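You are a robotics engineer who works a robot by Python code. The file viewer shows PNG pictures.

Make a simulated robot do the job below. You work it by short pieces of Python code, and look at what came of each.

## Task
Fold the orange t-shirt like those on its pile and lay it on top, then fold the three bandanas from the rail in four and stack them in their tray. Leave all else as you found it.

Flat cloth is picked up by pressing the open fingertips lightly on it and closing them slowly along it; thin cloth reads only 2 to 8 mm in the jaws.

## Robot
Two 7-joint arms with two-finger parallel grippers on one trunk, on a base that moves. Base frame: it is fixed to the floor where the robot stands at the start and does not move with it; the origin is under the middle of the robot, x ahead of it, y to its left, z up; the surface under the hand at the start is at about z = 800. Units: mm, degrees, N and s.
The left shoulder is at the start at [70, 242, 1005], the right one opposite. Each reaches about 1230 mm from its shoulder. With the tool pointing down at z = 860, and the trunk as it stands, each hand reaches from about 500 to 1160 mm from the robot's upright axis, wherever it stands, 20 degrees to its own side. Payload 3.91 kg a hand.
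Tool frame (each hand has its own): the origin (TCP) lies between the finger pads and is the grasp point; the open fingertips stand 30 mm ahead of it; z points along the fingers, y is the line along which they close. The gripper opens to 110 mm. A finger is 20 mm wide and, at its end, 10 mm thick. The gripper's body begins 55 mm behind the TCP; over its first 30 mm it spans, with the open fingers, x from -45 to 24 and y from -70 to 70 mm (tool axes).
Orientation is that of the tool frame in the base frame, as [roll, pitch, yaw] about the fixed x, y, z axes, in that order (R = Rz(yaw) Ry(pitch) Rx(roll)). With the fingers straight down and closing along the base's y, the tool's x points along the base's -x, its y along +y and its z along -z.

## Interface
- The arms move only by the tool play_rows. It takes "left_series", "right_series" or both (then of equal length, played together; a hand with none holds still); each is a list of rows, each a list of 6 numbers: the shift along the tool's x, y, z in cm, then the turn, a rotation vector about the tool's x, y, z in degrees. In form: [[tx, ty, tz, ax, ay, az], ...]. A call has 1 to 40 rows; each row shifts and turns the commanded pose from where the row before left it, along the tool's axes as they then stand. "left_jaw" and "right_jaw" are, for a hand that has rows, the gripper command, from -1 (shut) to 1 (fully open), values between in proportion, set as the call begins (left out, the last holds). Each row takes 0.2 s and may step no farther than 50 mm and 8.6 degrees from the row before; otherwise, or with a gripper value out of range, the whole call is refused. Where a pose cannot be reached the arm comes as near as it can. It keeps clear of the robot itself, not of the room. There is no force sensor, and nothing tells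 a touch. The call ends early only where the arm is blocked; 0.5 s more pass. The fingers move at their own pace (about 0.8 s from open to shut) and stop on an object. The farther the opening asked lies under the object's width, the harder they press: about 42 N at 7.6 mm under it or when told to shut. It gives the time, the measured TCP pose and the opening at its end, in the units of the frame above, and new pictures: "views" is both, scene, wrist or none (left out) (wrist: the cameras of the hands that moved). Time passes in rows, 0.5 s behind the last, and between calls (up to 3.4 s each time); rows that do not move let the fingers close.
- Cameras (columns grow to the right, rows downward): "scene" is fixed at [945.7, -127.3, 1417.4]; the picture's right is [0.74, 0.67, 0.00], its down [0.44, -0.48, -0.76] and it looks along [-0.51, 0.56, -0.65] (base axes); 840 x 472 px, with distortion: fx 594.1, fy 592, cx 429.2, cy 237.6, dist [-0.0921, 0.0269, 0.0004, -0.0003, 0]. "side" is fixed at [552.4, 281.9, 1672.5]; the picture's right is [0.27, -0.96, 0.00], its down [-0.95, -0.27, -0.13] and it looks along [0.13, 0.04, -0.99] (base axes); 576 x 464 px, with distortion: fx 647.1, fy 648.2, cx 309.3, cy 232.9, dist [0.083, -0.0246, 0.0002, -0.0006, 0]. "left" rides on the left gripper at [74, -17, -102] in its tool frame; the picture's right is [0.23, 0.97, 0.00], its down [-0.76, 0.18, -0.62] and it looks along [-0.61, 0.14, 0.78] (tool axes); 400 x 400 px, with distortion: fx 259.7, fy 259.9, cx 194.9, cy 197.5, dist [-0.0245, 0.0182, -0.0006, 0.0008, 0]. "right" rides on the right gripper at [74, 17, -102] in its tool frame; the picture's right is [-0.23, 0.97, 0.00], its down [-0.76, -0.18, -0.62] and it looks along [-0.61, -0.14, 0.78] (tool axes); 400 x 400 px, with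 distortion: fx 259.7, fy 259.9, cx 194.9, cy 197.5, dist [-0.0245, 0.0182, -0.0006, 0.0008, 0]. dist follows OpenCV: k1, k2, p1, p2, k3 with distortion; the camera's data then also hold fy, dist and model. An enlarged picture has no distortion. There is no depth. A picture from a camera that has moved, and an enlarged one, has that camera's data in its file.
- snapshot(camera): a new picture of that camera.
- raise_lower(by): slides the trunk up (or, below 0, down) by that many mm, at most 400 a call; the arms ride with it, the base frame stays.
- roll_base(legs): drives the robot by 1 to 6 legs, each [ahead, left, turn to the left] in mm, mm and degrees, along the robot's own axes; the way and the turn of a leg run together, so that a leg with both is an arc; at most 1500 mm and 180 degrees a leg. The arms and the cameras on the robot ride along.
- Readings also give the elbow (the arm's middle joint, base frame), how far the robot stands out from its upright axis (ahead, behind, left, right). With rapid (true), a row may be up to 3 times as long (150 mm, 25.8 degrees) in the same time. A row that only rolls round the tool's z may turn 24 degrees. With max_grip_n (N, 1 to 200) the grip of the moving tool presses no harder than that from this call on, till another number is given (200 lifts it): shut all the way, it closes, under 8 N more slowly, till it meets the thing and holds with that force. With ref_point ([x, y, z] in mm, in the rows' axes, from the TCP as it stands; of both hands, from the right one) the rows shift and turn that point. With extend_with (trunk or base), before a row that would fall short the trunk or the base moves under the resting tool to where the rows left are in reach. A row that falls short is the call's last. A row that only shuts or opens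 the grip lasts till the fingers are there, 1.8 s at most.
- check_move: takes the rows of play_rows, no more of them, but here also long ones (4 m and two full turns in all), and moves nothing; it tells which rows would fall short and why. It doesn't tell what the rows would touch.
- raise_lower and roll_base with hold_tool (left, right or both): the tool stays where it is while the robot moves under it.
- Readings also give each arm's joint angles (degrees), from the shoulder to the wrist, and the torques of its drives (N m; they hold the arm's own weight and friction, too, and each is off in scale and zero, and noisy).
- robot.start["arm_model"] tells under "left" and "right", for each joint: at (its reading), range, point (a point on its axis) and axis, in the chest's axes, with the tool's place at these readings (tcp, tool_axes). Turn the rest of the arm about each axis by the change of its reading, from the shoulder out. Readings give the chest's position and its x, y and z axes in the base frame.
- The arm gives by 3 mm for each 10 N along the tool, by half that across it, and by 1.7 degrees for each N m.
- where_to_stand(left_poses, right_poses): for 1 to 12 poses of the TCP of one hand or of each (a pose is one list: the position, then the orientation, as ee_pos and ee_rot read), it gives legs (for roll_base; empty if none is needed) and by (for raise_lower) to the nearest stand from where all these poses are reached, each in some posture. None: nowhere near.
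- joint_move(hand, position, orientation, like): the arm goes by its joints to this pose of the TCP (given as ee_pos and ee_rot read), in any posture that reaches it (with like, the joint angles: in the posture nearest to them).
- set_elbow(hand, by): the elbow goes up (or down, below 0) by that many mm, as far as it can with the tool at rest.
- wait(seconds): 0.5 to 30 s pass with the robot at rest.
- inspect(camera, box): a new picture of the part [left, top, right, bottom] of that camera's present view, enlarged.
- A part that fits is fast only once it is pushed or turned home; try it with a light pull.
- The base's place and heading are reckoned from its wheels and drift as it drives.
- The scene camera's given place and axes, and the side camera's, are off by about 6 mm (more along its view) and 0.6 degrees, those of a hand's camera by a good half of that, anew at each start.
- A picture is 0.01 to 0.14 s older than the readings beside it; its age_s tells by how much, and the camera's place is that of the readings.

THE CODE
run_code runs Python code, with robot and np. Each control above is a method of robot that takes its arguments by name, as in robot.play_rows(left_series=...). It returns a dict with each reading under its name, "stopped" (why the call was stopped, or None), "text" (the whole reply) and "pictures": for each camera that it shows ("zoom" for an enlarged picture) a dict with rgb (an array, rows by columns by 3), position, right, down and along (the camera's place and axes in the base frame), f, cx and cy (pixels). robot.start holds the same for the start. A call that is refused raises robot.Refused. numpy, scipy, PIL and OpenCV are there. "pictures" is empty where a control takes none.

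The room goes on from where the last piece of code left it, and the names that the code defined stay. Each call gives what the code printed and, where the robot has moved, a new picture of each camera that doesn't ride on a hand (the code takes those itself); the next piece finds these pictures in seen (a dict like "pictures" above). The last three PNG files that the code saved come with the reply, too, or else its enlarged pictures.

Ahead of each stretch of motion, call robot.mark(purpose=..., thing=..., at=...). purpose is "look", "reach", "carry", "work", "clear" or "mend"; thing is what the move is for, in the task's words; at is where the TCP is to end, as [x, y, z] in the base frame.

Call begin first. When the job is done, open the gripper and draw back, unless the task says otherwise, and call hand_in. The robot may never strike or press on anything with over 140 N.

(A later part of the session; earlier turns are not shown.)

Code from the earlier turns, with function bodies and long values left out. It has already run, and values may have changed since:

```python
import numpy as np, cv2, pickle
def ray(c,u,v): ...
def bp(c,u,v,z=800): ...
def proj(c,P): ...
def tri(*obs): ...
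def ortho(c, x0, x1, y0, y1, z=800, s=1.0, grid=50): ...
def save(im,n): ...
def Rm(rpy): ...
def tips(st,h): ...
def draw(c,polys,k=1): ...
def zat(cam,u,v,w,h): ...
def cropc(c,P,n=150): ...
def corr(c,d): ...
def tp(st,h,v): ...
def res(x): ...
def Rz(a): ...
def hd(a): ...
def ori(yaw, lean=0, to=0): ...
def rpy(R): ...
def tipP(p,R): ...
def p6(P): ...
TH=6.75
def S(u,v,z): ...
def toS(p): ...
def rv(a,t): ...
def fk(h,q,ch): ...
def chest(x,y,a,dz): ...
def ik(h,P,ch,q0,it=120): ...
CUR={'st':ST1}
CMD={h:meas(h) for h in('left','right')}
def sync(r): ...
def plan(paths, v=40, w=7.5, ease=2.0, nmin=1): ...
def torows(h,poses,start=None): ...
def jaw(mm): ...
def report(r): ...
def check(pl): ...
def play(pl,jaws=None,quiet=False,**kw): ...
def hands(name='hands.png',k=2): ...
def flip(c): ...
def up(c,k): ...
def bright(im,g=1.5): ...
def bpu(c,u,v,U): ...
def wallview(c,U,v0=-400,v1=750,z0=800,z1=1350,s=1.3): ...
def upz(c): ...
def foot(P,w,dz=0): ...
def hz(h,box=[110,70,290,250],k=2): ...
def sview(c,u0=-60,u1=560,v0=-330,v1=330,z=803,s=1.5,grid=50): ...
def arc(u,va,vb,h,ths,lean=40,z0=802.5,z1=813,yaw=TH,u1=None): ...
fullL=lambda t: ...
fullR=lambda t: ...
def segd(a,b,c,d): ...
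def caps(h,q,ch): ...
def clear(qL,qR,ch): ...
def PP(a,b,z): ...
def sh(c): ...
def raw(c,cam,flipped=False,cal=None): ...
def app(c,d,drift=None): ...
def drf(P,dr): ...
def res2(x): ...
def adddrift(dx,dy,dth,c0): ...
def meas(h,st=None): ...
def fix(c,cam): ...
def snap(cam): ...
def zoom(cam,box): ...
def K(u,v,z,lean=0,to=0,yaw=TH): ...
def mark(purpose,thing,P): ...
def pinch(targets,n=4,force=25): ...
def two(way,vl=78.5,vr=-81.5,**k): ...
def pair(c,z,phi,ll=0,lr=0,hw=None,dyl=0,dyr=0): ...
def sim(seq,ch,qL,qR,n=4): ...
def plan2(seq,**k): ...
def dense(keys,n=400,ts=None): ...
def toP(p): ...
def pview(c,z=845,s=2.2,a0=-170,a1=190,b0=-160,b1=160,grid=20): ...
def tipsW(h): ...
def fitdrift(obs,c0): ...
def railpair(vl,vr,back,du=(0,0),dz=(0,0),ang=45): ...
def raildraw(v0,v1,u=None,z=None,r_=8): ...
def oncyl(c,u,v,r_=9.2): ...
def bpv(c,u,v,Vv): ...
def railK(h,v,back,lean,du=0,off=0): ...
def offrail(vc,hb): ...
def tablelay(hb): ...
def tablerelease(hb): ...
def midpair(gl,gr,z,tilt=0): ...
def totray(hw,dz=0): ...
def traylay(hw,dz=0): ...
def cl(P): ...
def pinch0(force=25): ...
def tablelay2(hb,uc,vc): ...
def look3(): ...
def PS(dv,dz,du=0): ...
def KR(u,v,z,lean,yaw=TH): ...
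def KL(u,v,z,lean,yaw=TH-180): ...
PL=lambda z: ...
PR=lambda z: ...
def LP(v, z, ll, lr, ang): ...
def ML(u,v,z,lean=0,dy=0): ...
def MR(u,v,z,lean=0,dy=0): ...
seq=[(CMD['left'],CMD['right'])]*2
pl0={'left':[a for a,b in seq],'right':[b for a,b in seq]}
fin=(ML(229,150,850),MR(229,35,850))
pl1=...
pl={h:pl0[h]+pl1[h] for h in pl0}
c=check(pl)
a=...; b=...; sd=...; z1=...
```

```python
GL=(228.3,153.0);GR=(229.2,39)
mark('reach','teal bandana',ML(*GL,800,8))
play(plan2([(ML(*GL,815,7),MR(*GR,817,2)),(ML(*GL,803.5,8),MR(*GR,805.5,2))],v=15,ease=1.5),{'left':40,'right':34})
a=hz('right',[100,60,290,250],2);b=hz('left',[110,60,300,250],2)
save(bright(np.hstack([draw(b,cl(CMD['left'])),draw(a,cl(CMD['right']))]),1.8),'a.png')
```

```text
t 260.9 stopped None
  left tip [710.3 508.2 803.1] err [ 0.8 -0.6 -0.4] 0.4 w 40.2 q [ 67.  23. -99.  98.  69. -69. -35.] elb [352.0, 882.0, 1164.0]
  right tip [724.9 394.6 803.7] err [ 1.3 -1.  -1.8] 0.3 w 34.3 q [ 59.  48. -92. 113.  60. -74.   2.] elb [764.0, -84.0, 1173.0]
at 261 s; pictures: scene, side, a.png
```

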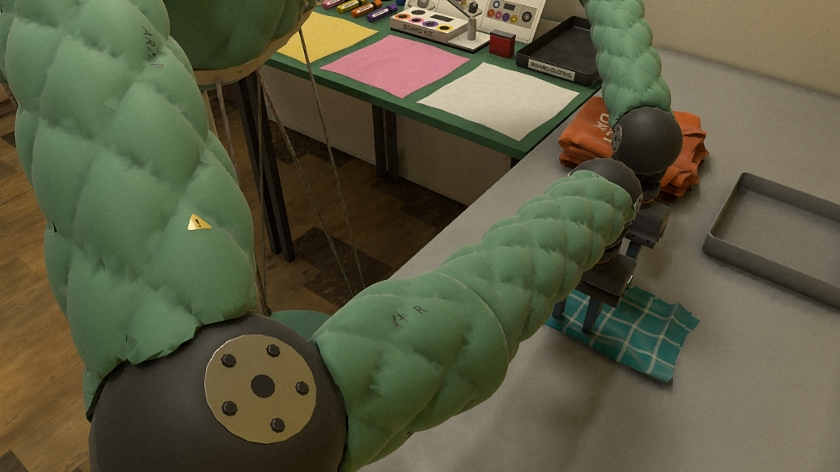

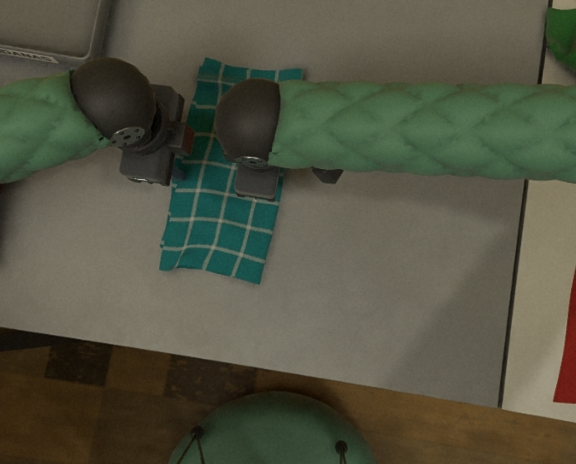

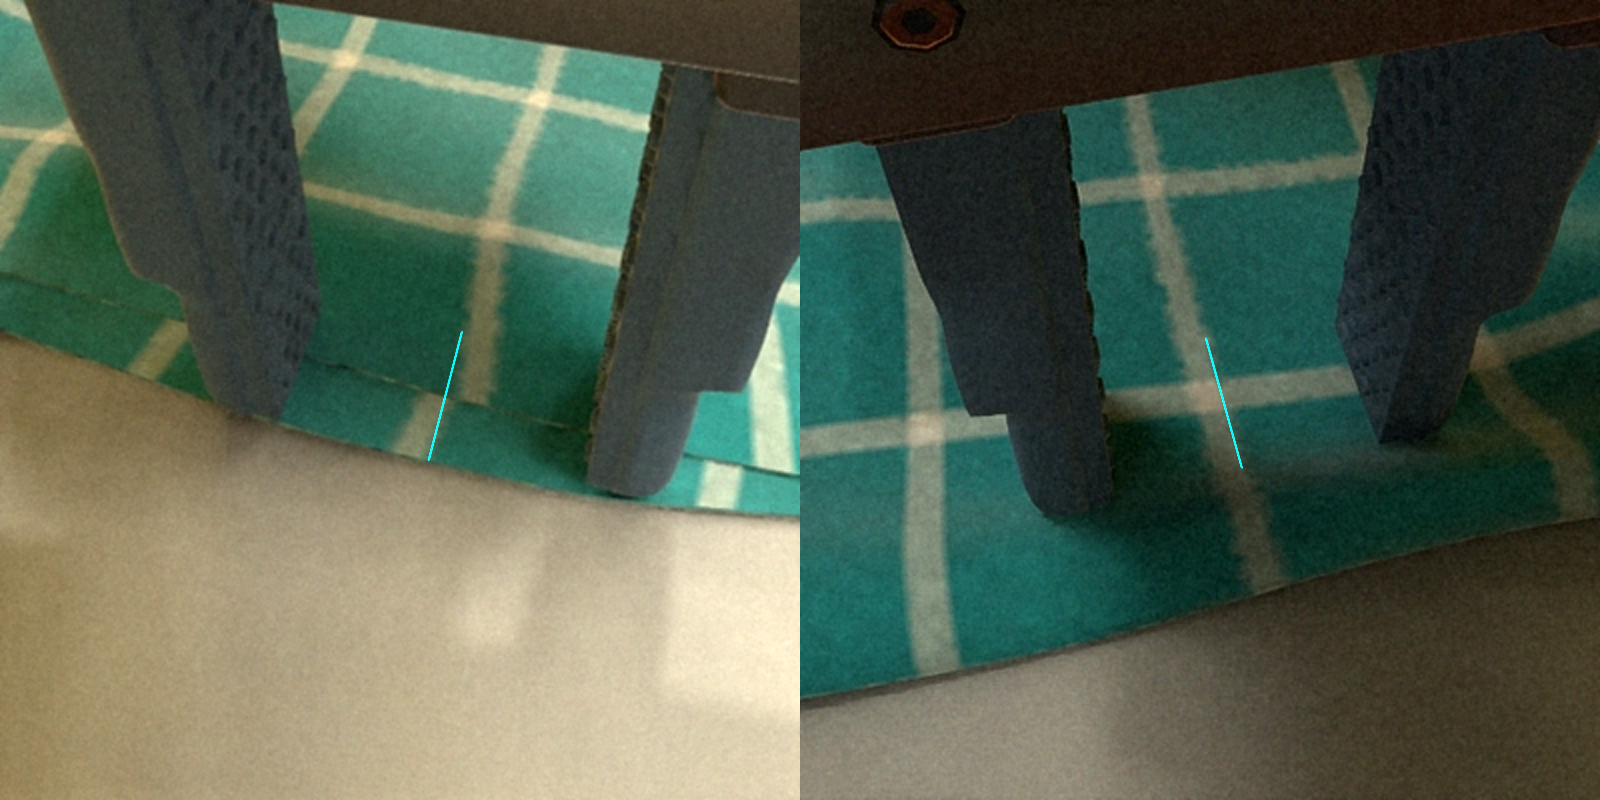

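```python
GL=(228.3,151.8);GR=(228.6,39)
play(plan2([(ML(*GL,799.8,7),MR(*GR,801.2,2))],v=3,ease=.5))
pinch0()
a=hz('right',[100,60,290,250],2);b=hz('left',[110,60,300,250],2)
save(bright(np.hstack([b['rgb'],a['rgb']]),1.8),'a.png')
z1=up(zoom('scene',[520,250,700,390]),1.6);save(bright(z1['rgb'],1.8),'b.png')
```

```text
t 261.8 stopped None
  left tip [710.7 507.3 802.1] err [ 1.2 -0.2  2.3] 0.2 w 39.8 q [ 67.  22. -99.  97.  69. -70. -34.] elb [355.0, 880.0, 1164.0]
  right tip [724.8 394.9 801.9] err [ 1.7 -0.5  0.7] 0.4 w 34.3 q [ 59.  48. -92. 113.  60. -74.   2.] elb [764.0, -83.0, 1172.0]
t 265.3 stopped None
  left tip [711. 507. 802.] err [ 1.7 -0.5  2.2] 0.3 w 3.9 q [ 67.  22. -99.  97.  70. -70. -35.] elb [356.0, 879.0, 1164.0]
  right tip [724.2 395.4 801.9] err [ 1.2 -0.2  0.7] 0.3 w 2.3 q [ 59.  48. -92. 113.  60. -73.   2.] elb [763.0, -83.0, 1171.0]
t 265.9 stopped None
  left tip [711.  506.9 802. ] err [ 1.7 -0.6  2.2] 0.3 w 2.3 q [ 67.  22. -99.  97.  70. -70. -35.] elb [356.0, 879.0, 1164.0]
  right tip [724.3 395.4 801.9] err [ 1.4 -0.2  0.7] 0.4 w 2.0 q [ 59.  48. -92. 113.  60. -73.   2.] elb [763.0, -84.0, 1171.0]
at 266 s; pictures: scene, side, a.png, b.png
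```

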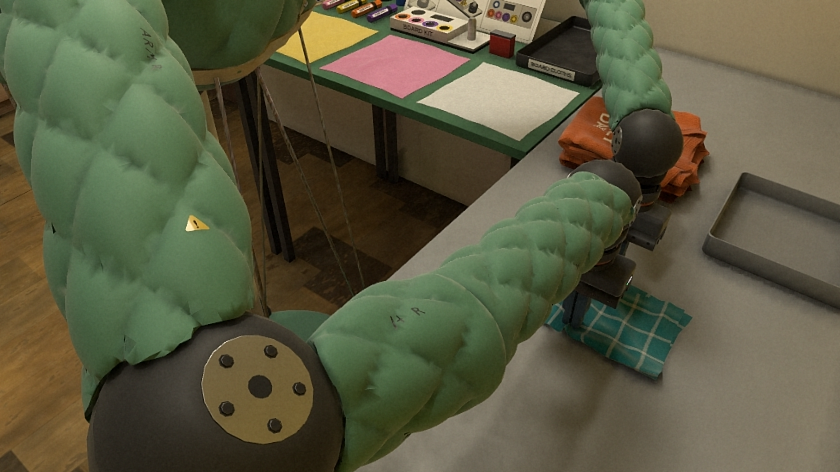

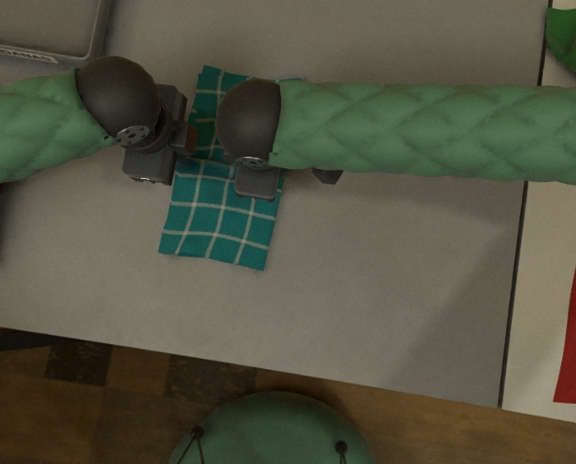

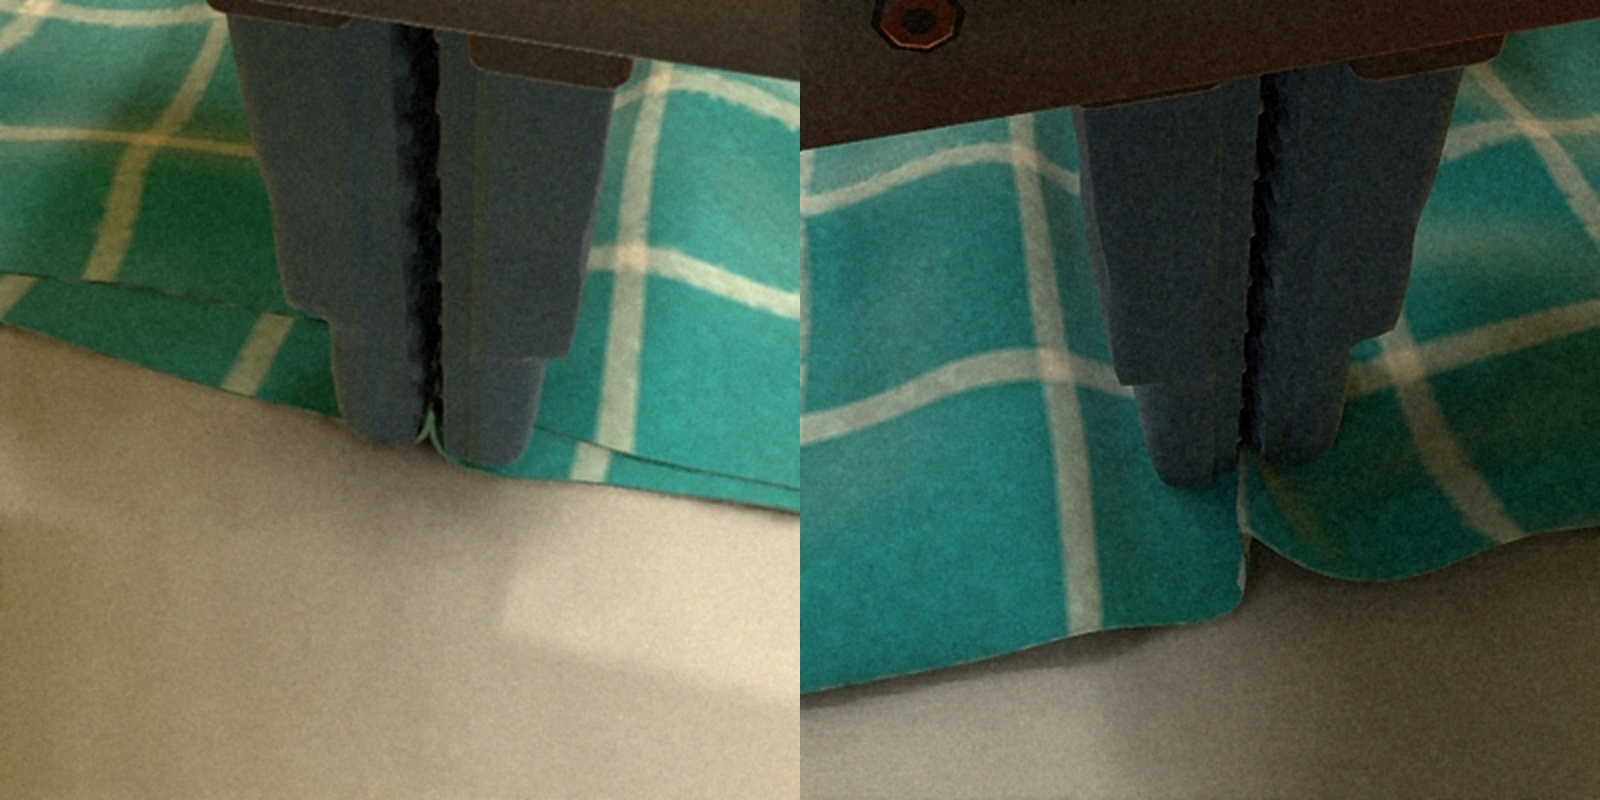

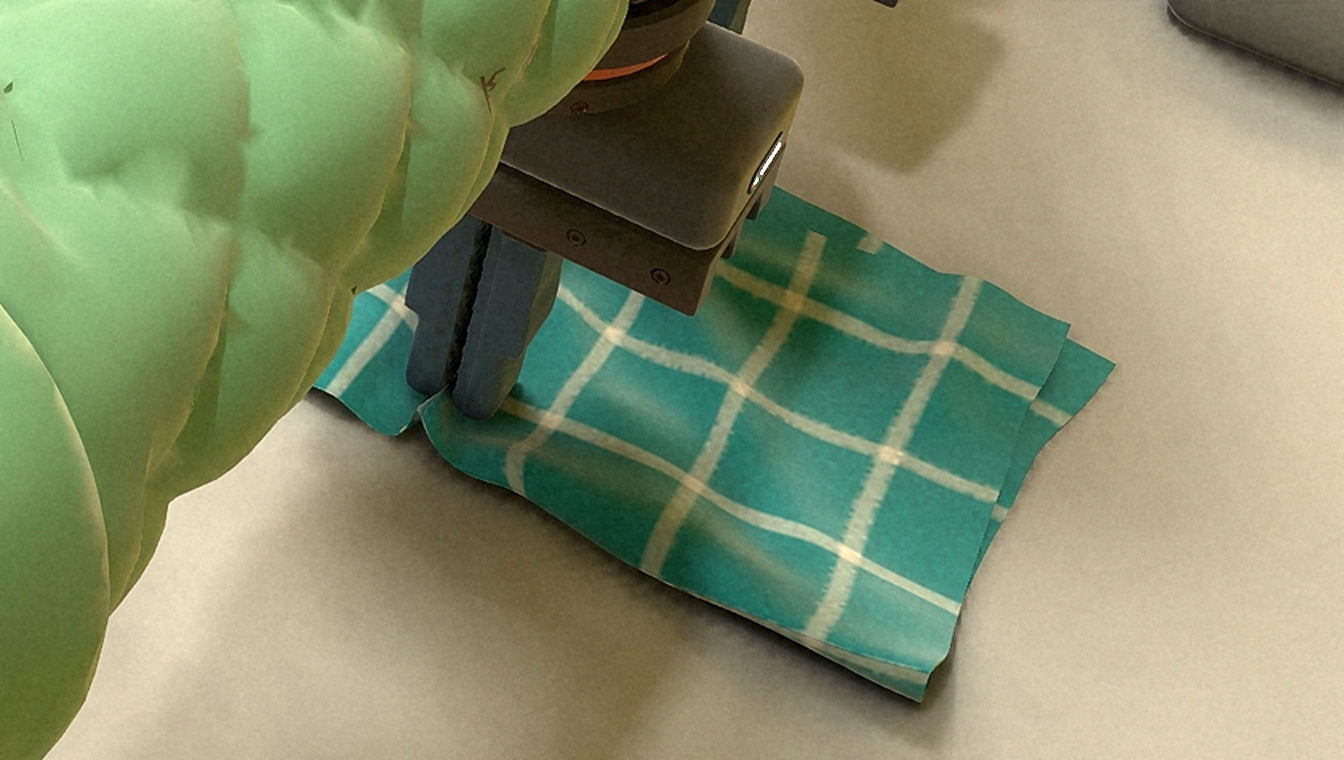

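```python
from scipy.spatial.transform import Rotation as Rot
def tp(u,v,z,lean,hw,tl=5,tr=2,dphi=0):
    ax=np.r_[hd(TH+90)[:2],0];Rl=Rot.from_rotvec(-np.radians(lean)*ax).as_matrix();Q=Rz(dphi)
    c=S(u,v,z);d=Q@ax*hw
    return tipP(c+d,Q@Rl@ML(0,0,0,tl)[1]),tipP(c-d,Q@Rl@MR(0,0,0,tr)[1])
T=tp(300,200,990,20,56.4);print(toS(T[0][0]),toS(T[1][0]),T[0][1][:,2])
hw=56.8
seq=[tp(229,96,850,0,hw,7),tp(245,115,945,8,hw,6),tp(310,215,1000,22,hw)]
rest=[tp(430,350,1000,32,hw),tp(520,397,975,36,hw),tp(532,397.6,938,36,hw),tp(500,397.6,918,36,hw),tp(455,397.6,880,32,hw),tp(415,397.6,840,27,hw),tp(391,397.6,818,23,hw)]
c=check(plan2(seq+rest,v=45,w=8))
mark('carry','teal bandana',rest[-1][0])
play(plan2(seq,v=35,w=8))
a=hz('right',[60,10,340,290],2);b=hz('left',[60,10,340,290],2)
save(bright(np.hstack([b['rgb'],a['rgb']]),1.8),'a.png')
z1=up(zoom('scene',[600,130,820,300]),1.6);save(bright(z1['rgb'],1.8),'b.png')
```

```text
[ 289.8  259.  1018.1] [ 289.7  142.6 1018.2] [ 0.3 -0.  -0.9]
20 rows: every row is in reach
t 268.4 stopped None
  left tip [ 777.2  637.2 1000.3] err [0.8 0.9 0.3] 0.2 w 2.7 q [ 78.  34. -92. 107.  62. -66. -37.] elb [292.0, 961.0, 1271.0]
  right tip [790.2 523.9 998.7] err [ 0.4  0.3 -1.3] 0.2 w 2.0 q [ 73.  39. -89. 115.  52. -89.  10.] elb [810.0, 23.1, 1245.0]
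at 269 s; pictures: scene, side, a.png, b.png
```

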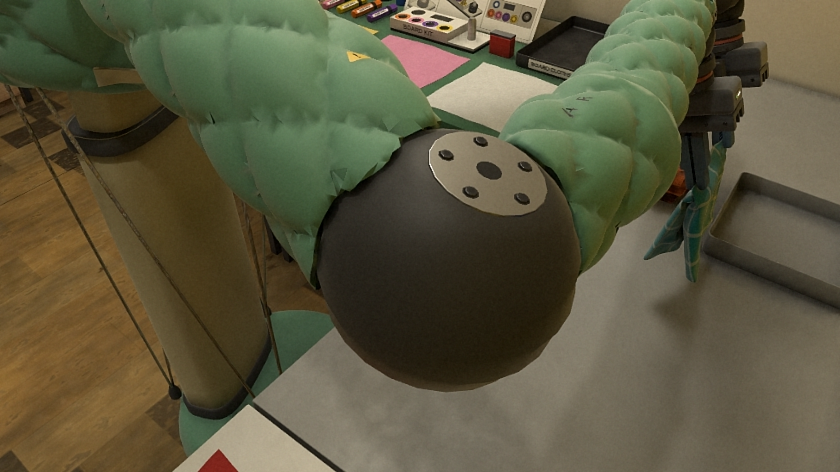

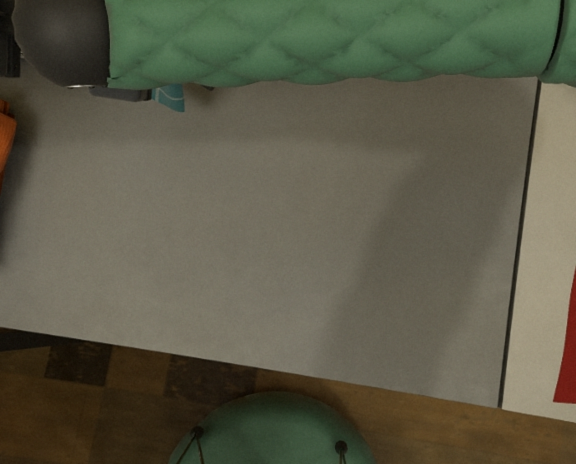

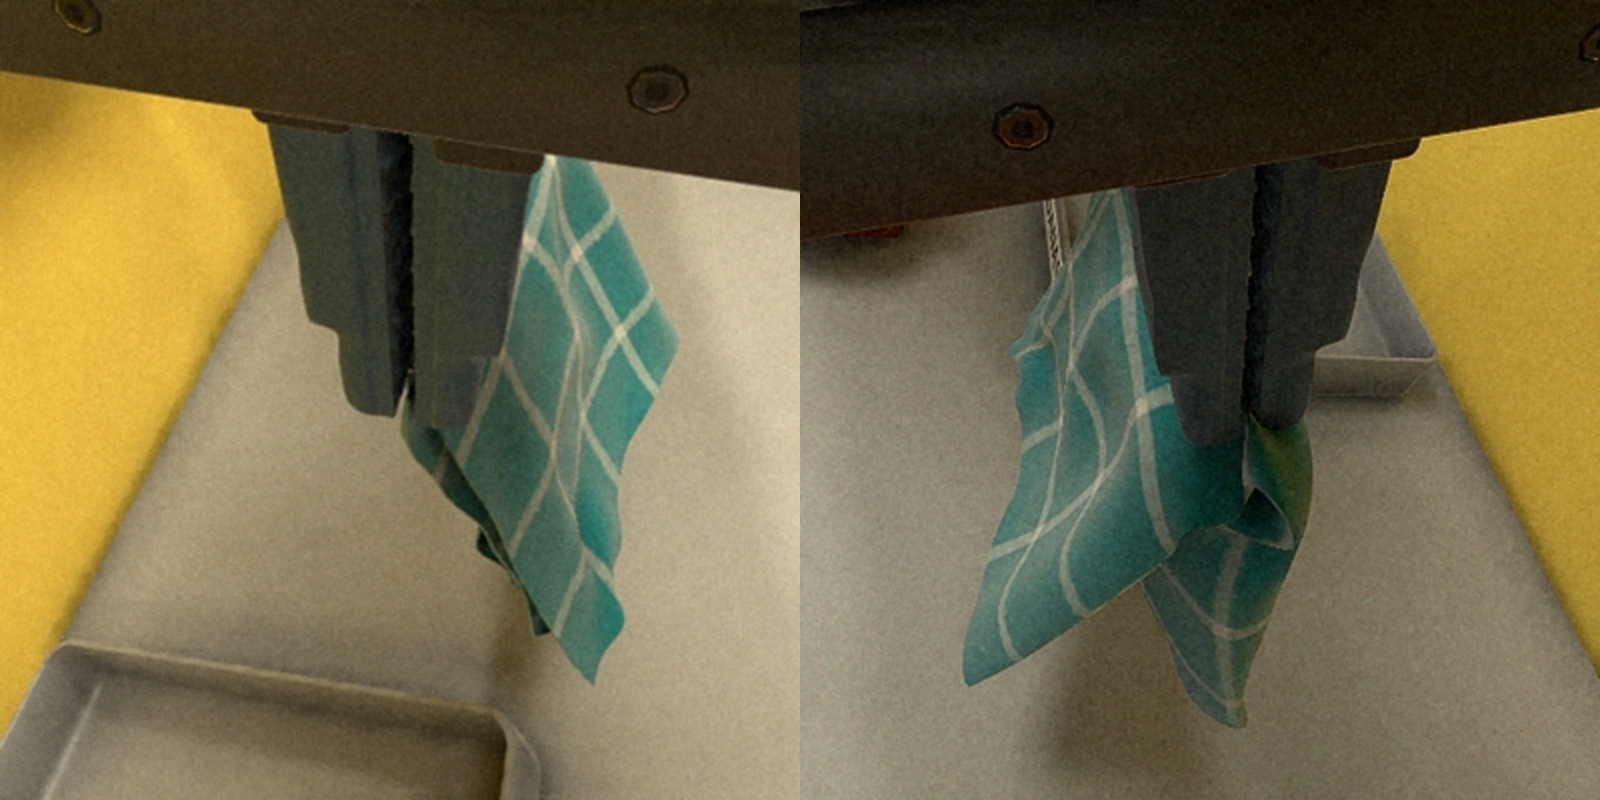

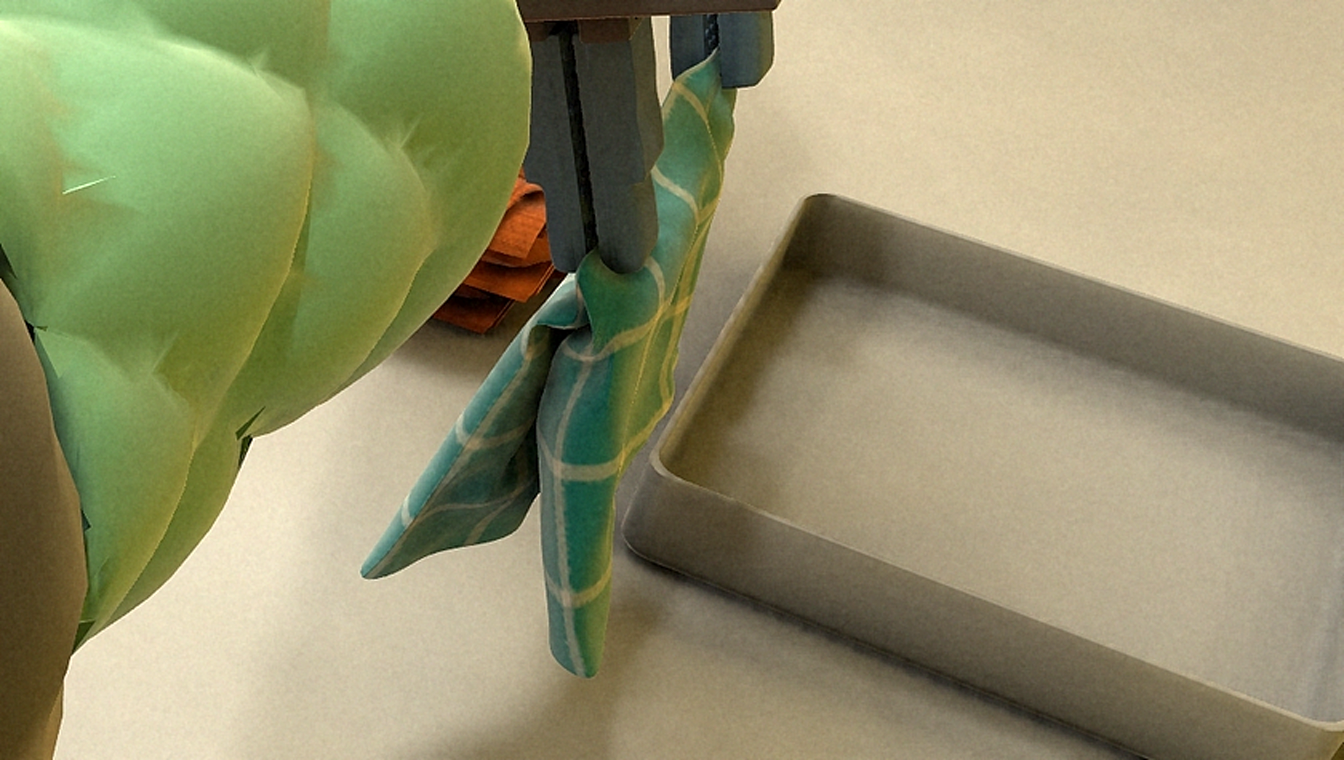

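```python
for k,(p1,p2) in {'near crease':((368,575),(168,684)),'far crease':((590,676),(440,725))}.items():
    p,e=tri((z1,*p1),(a,*p2));print(k,toS(p).round(1),e)
for q in [(595,684),(540,633),(678,342)]:
    print(q,toS(bp(b,*q,873)).round(1))
print(toS(bp(a,215,352,873)).round(1))
p,e=tri((z1,368,575),(b,678,342));print(toS(p).round(1),e)
sc=snap('scene')
zz=up(zoom('scene',[690,160,840,310]),1.6);save(bright(zz['rgb'],1.6),'a.png')
```

```text
near crease [277.8 147.3 864.4] [0.2, 0.2]
far crease [350.7 120.9 883.5] [0.3, 0.3]
(595, 684) [298.5 285.7 873. ]
(540, 633) [315.9 273.4 873. ]
(678, 342) [273.1 160.7 873. ]
[295.7 259.7 873. ]
[275.8 151.1 861.1] [1.5, 1.5]
at 269 s; pictures: a.png
```

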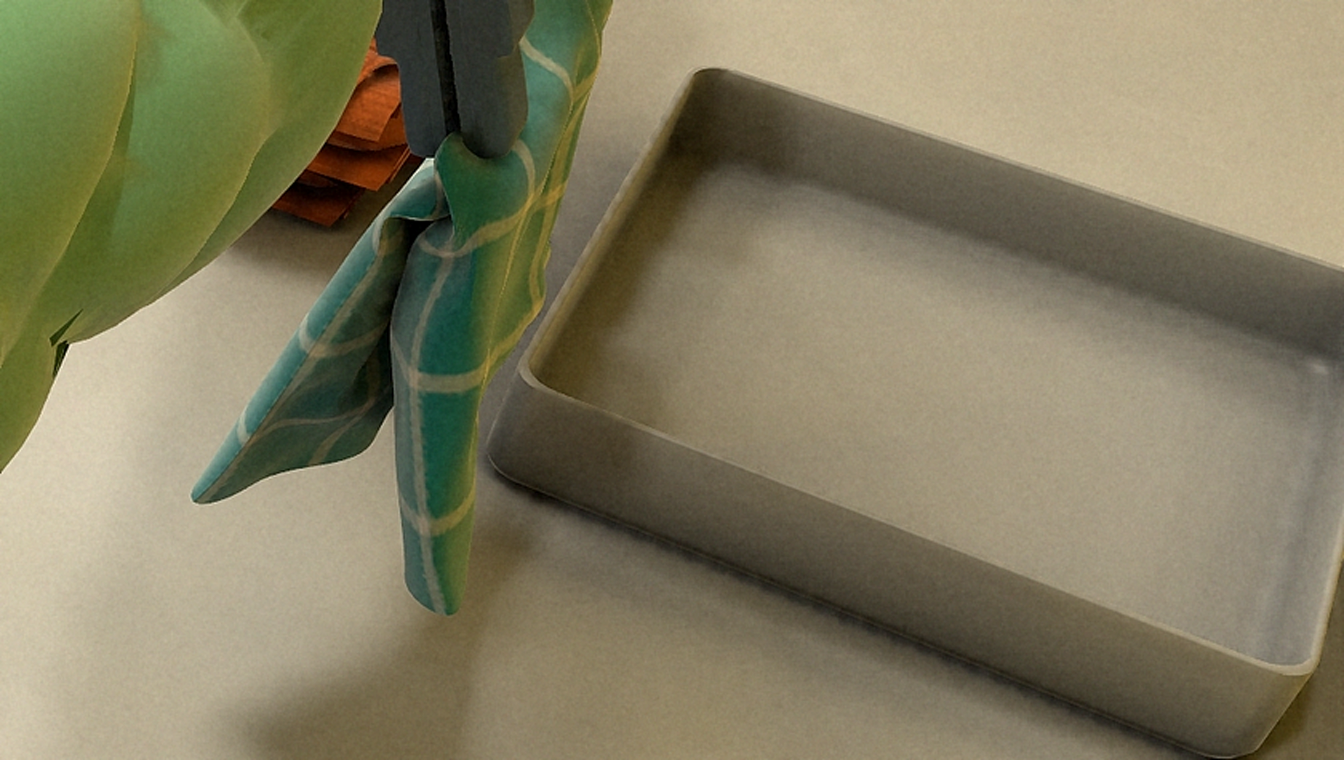

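```python
sc=snap('scene')
for q,zz_ in [((709,153),860),((704,122),872),((695,162),868),((674,200),802),((697,186),812),((678,181),866)]:
    print(q,toS(bp(sc,*q,zz_)).round())
hw=56.8;TVc=404
entry=[tp(312,330,1003,10,hw,dphi=-6),tp(304,396,985,0,hw,dphi=-9),tp(305,TVc,938,-4,hw,dphi=-9)]
lay=[tp(338,TVc,925,-8,hw,dphi=-6),tp(385,TVc,902,-12,hw,dphi=-2),tp(428,TVc,868,-10,hw),tp(462,TVc,838,-6,hw),tp(484,TVc,818,-3,hw)]
c=check(plan2(entry+lay,v=45,w=8))
qL=np.array(CUR['st']['left_joint angles']);qR=np.array(CUR['st']['right_joint angles'])
sim(entry+lay,chest(101,248,30.3,369),qL,qR)
```

```text
(709, 153) [271. 491. 860.]
(704, 122) [235. 574. 872.]
(695, 162) [261. 432. 868.]
(674, 200) [253. 399. 802.]
(697, 186) [275. 451. 812.]
(678, 181) [255. 361. 866.]
13 rows: every row is in reach
   [ 77.  37. -88.  94.  79. -74. -62.] 0 0 [ 276.  968. 1271.] [ 79.  27. -93.  99.  69. -84.  13.] 0 0 [ 813.  139. 1279.] clear 31
   [ 77.  36. -89.  85.  85. -81. -73.] 0 0 [ 281.  966. 1274.] [ 79.  20. -92.  88.  79. -81.  12.] 0 0 [ 800.  200. 1269.] clear 31
   [ 75.  34. -90.  80.  85. -82. -76.] 0 0 [ 296.  953. 1253.] [ 75.  19. -92.  84.  80. -79.   8.] 0 0 [ 790.  208. 1235.] clear 31
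   [ 75.  29. -91.  72.  87. -85. -76.] 0 0 [ 336.  927. 1248.] [ 73.  18. -90.  77.  84. -80.  -2.] 0 0 [ 785.  214. 1223.] clear 31
   [ 74.  21. -91.  58.  88. -88. -78.] 0 0 [ 389.  881. 1234.] [ 72.  15. -87.  65.  87. -82. -16.] 0 0 [ 773.  237. 1208.] clear 31
   [ 72.  15. -87.  46.  85. -86. -82.] 0 0 [ 423.  837. 1209.] [ 70.  12. -86.  55.  84. -81. -24.] 0 0 [ 758.  262. 1191.] clear 31
   [ 69.  10. -82.  36.  80. -82. -88.] 0 0 [ 448.  795. 1188.] [ 68.   9. -84.  48.  78. -78. -28.] 0 0 [ 744.  280. 1176.] clear 31
   [ 68.   5. -78.  27.  76. -78. -93.] 0 0 [ 468.  759. 1178.] [ 67.   8. -82.  44.  74. -76. -31.] 0 0 [ 732.  294. 1164.] clear 31
at 269 s; pictures: scene, side
```

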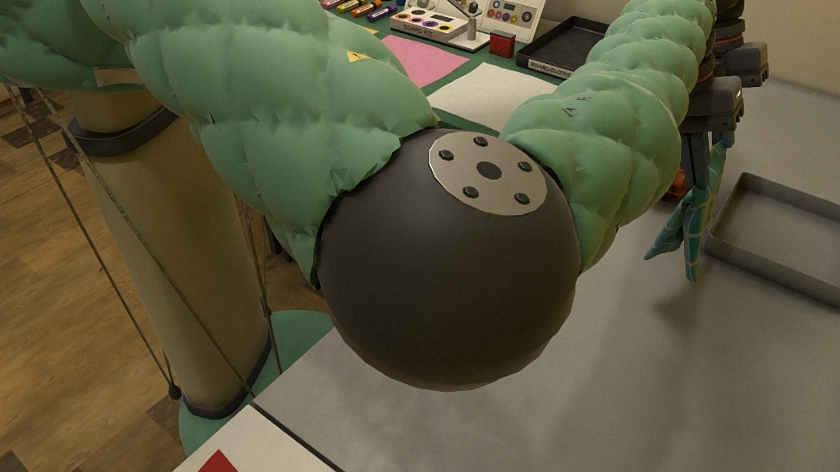

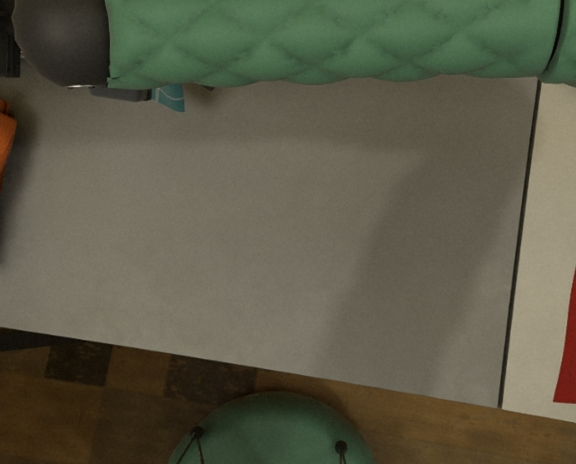

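```python
mark('carry','teal bandana',lay[-1][0])
play(plan2(entry,v=32,w=8))
a=hz('right',[60,10,340,290],2);b=hz('left',[60,10,340,290],2)
save(bright(np.hstack([b['rgb'],a['rgb']]),1.8),'a.png')
z1=up(zoom('scene',[620,120,840,290]),1.6);save(bright(z1['rgb'],1.8),'b.png')
```

```text
t 272.3 stopped None
  left tip [758.5 822.9 937.5] err [ 0.3 -0.8 -0.5] 0.1 w 2.7 q [ 78.  36. -94.  84.  87. -80. -74.] elb [284.0, 966.0, 1275.0]
  right tip [755.1 709.1 937.7] err [ 1.3 -1.  -0.3] 0.4 w 2.0 q [ 68.  19. -82.  86.  72. -87.   8.] elb [777.0, 204.0, 1183.0]
at 273 s; pictures: scene, side, a.png, b.png
```

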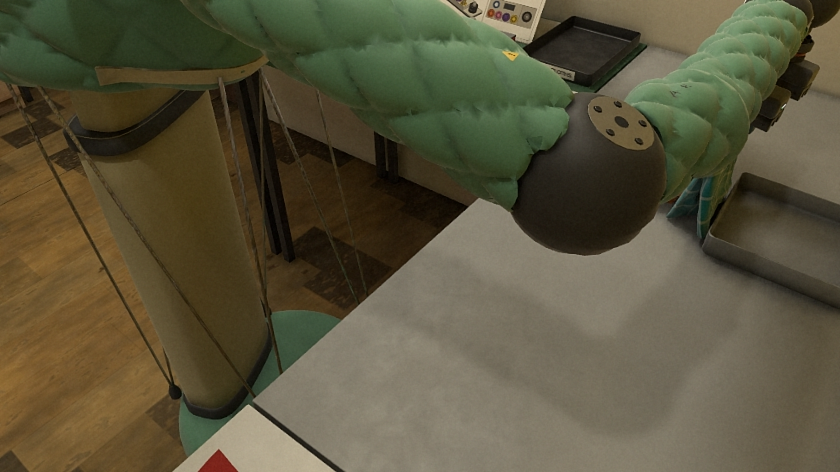

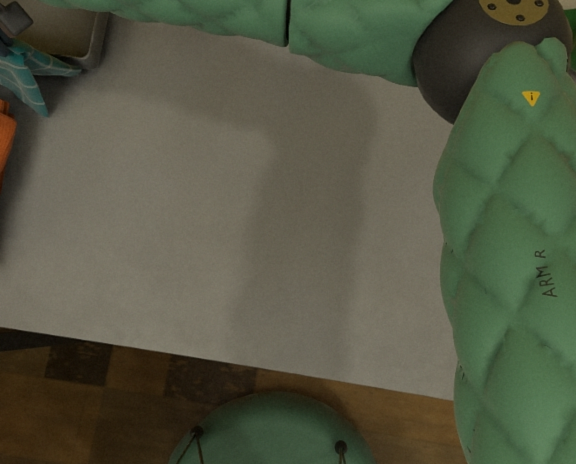

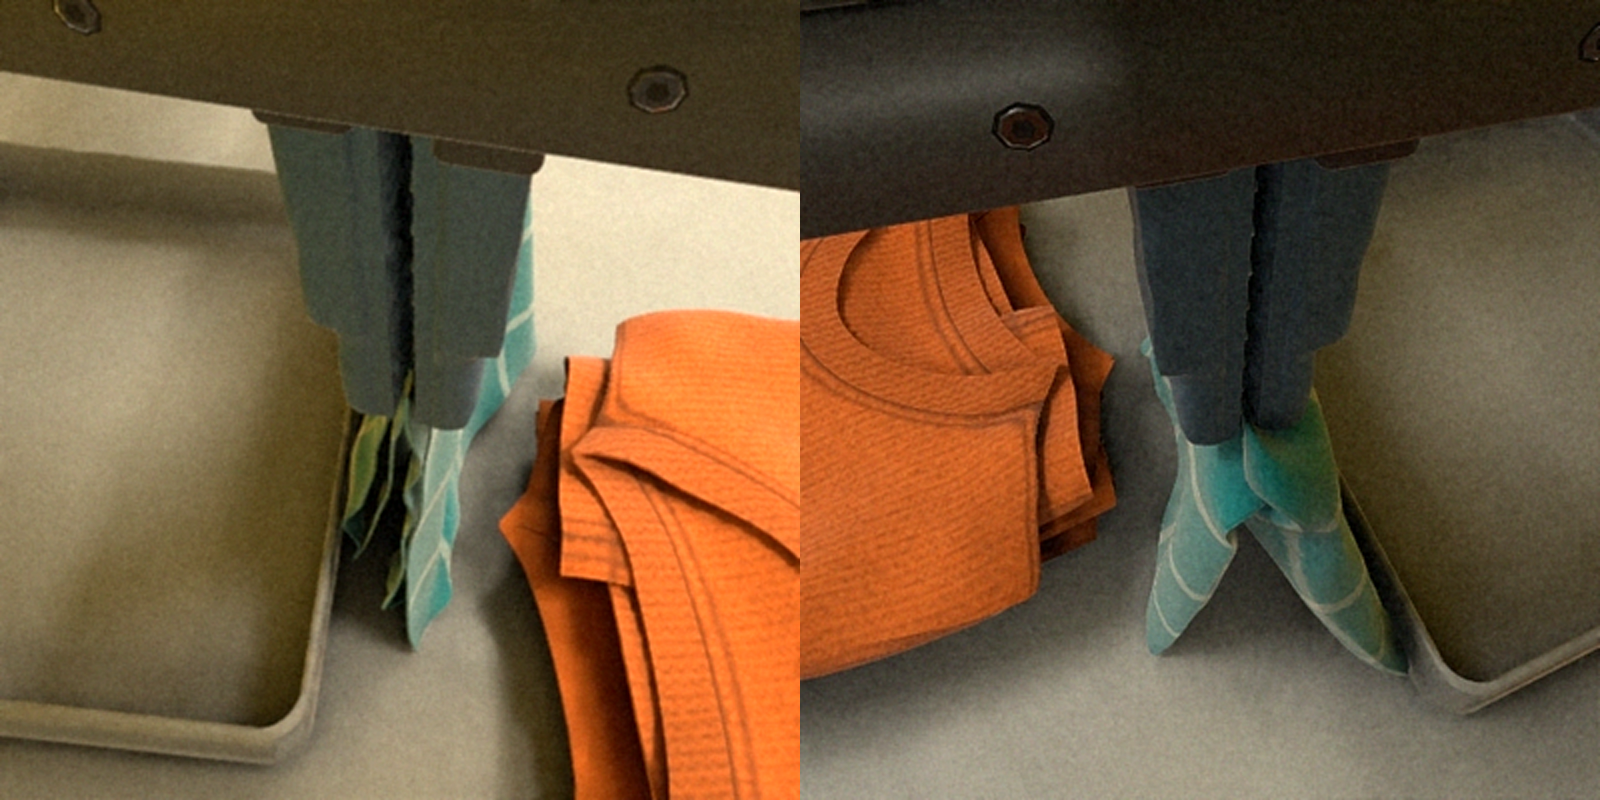

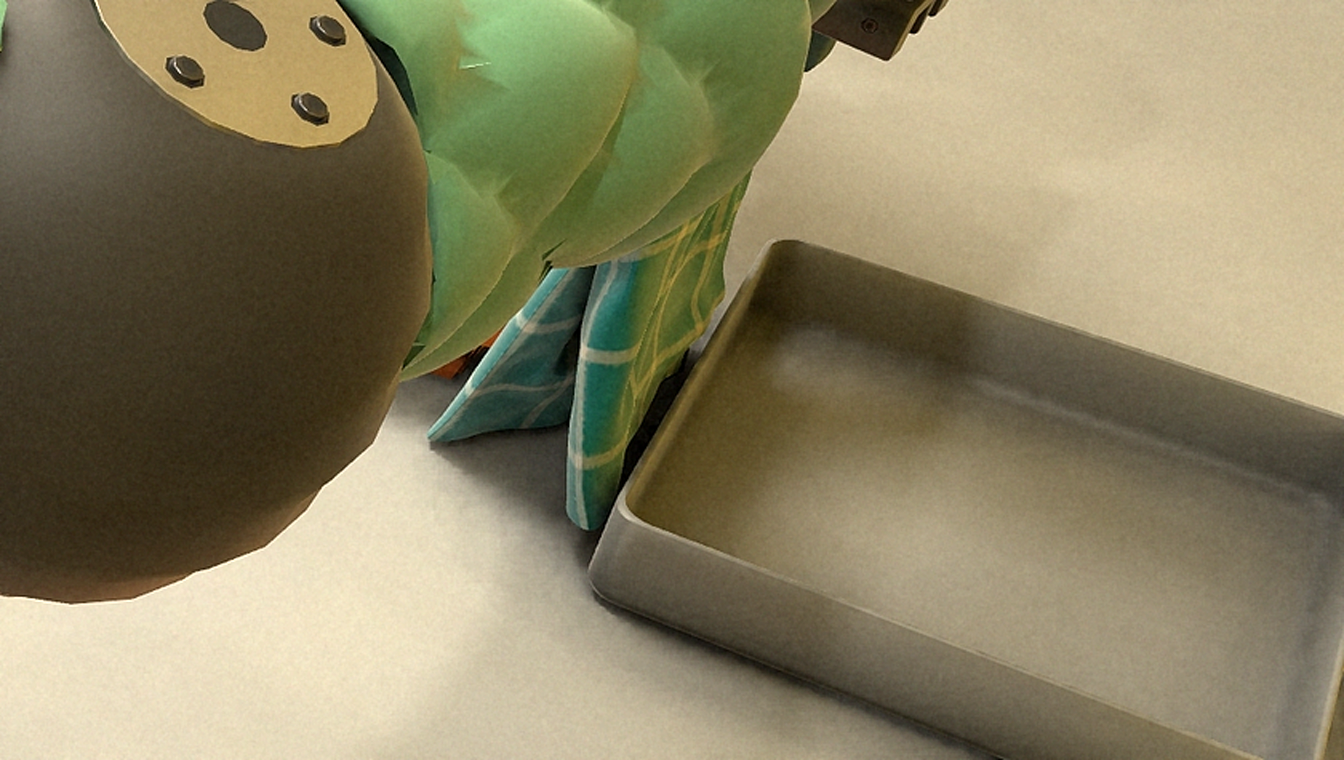

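```python
play(plan2(lay,v=25,w=8))
a=hz('right',[60,10,400,300],2);b=hz('left',[0,10,340,300],2)
save(bright(np.hstack([b['rgb'],a['rgb']]),1.8),'a.png')
z1=up(zoom('scene',[680,150,840,310]),1.6);save(bright(z1['rgb'],1.8),'b.png')
```

```text
t 275.6 stopped None
  left tip [926.9 843.7 818.1] err [-0.1 -0.7  0.1] 0.2 w 2.7 q [ 72.  11. -93.  37.  89. -75. -87.] elb [447.0, 808.0, 1206.0]
  right tip [941.9 730.7 818. ] err [ 1.4 -0.8 -0. ] 0.3 w 2.0 q [ 67.   9. -82.  48.  73. -77. -28.] elb [740.0, 286.1, 1166.0]
at 276 s; pictures: scene, side, a.png, b.png
```

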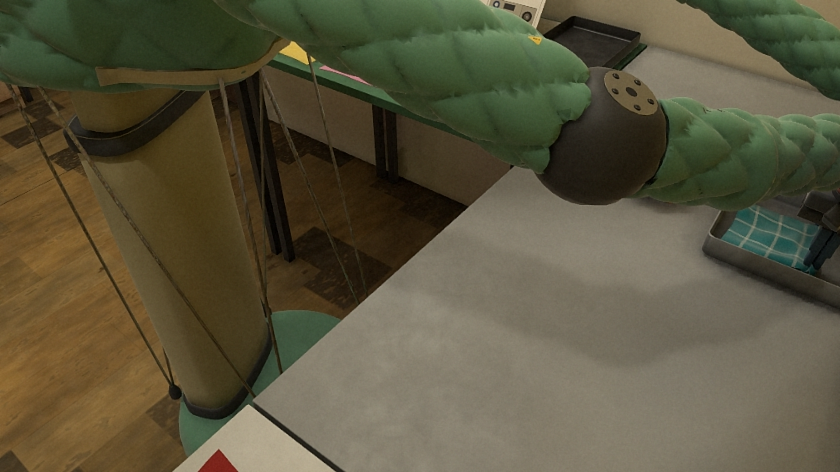

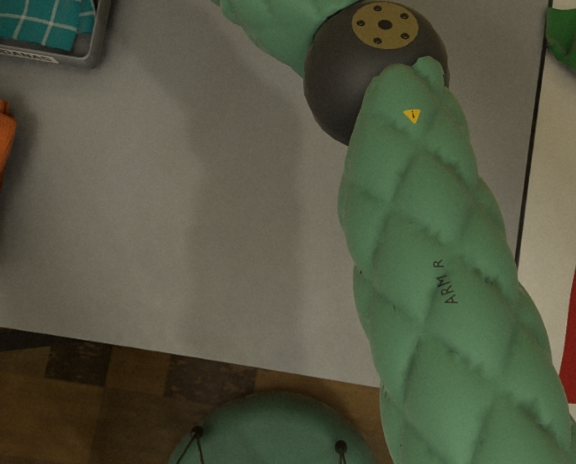

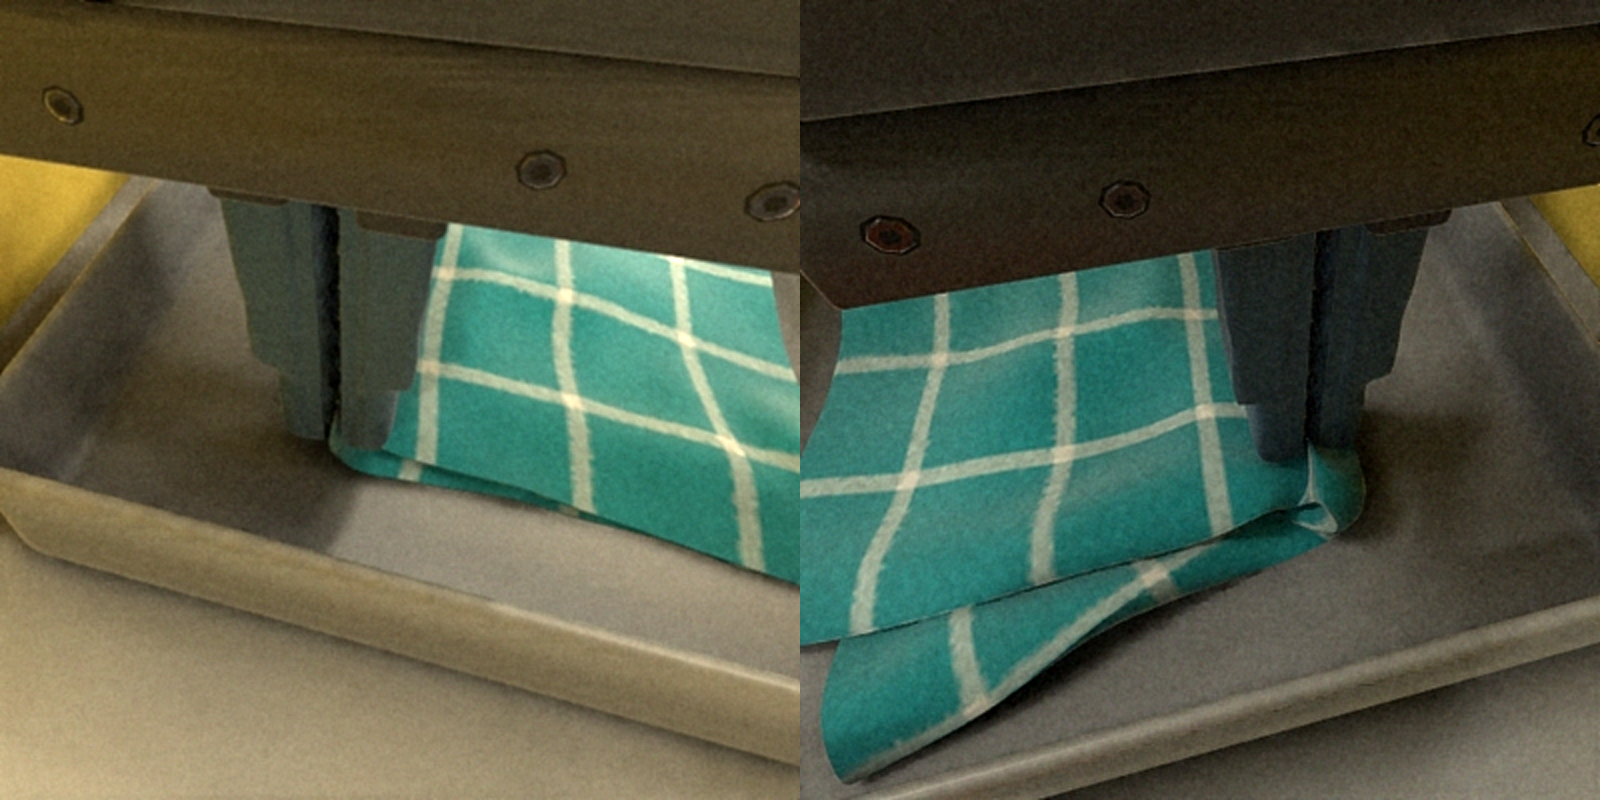

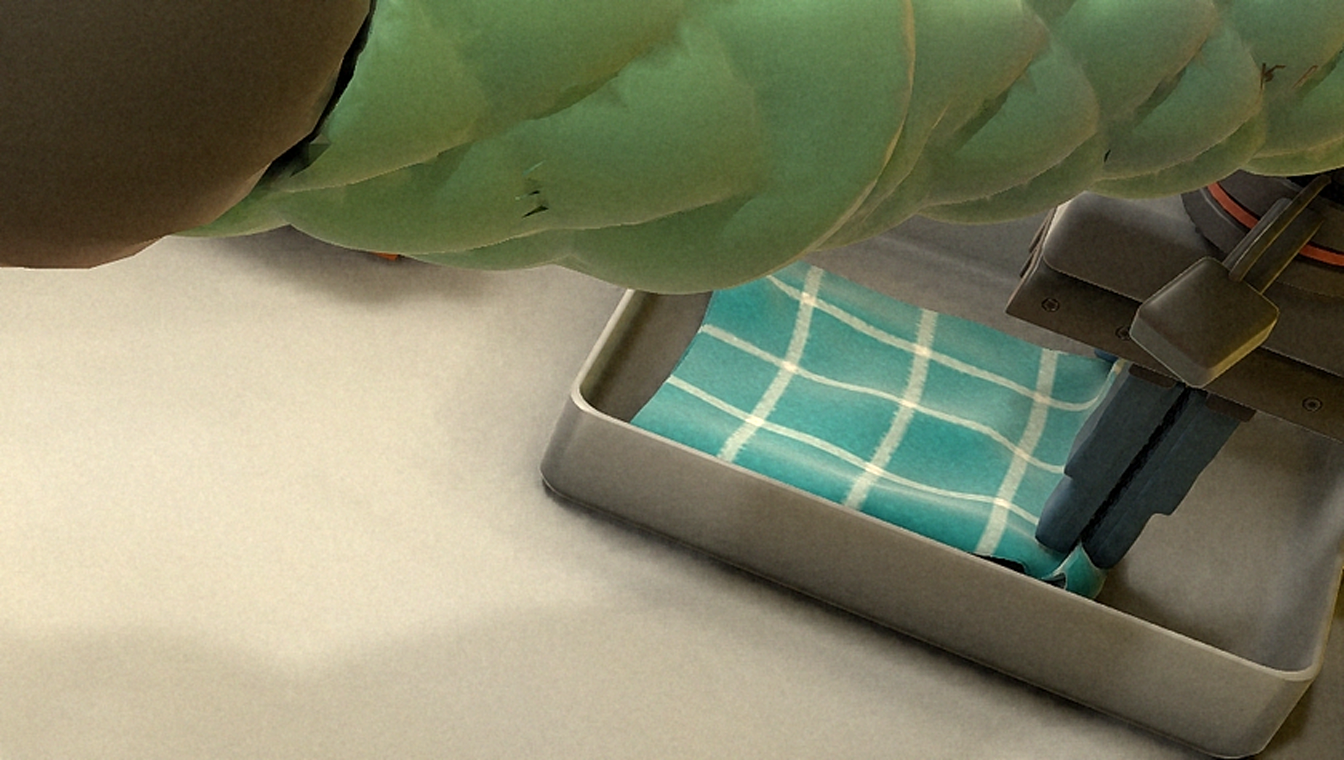

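```python
r_=snap('right');l_=snap('left')
A=sview(r_,330,560,280,520,808,3.5,20);Bv=sview(l_,330,560,280,520,808,3.5,20)
save(bright(np.hstack([Bv,A]),1.8),'a.png')
z2=up(zoom('side',[0,0,115,80]),1.8);save(bright(z2['rgb'],1.8),'b.png')
save(bright(np.hstack([up(flip(l_),2)['rgb'],up(flip(r_),2)['rgb']]),1.8),'c.png')
```

```text
at 276 s; pictures: a.png, b.png, c.png
```

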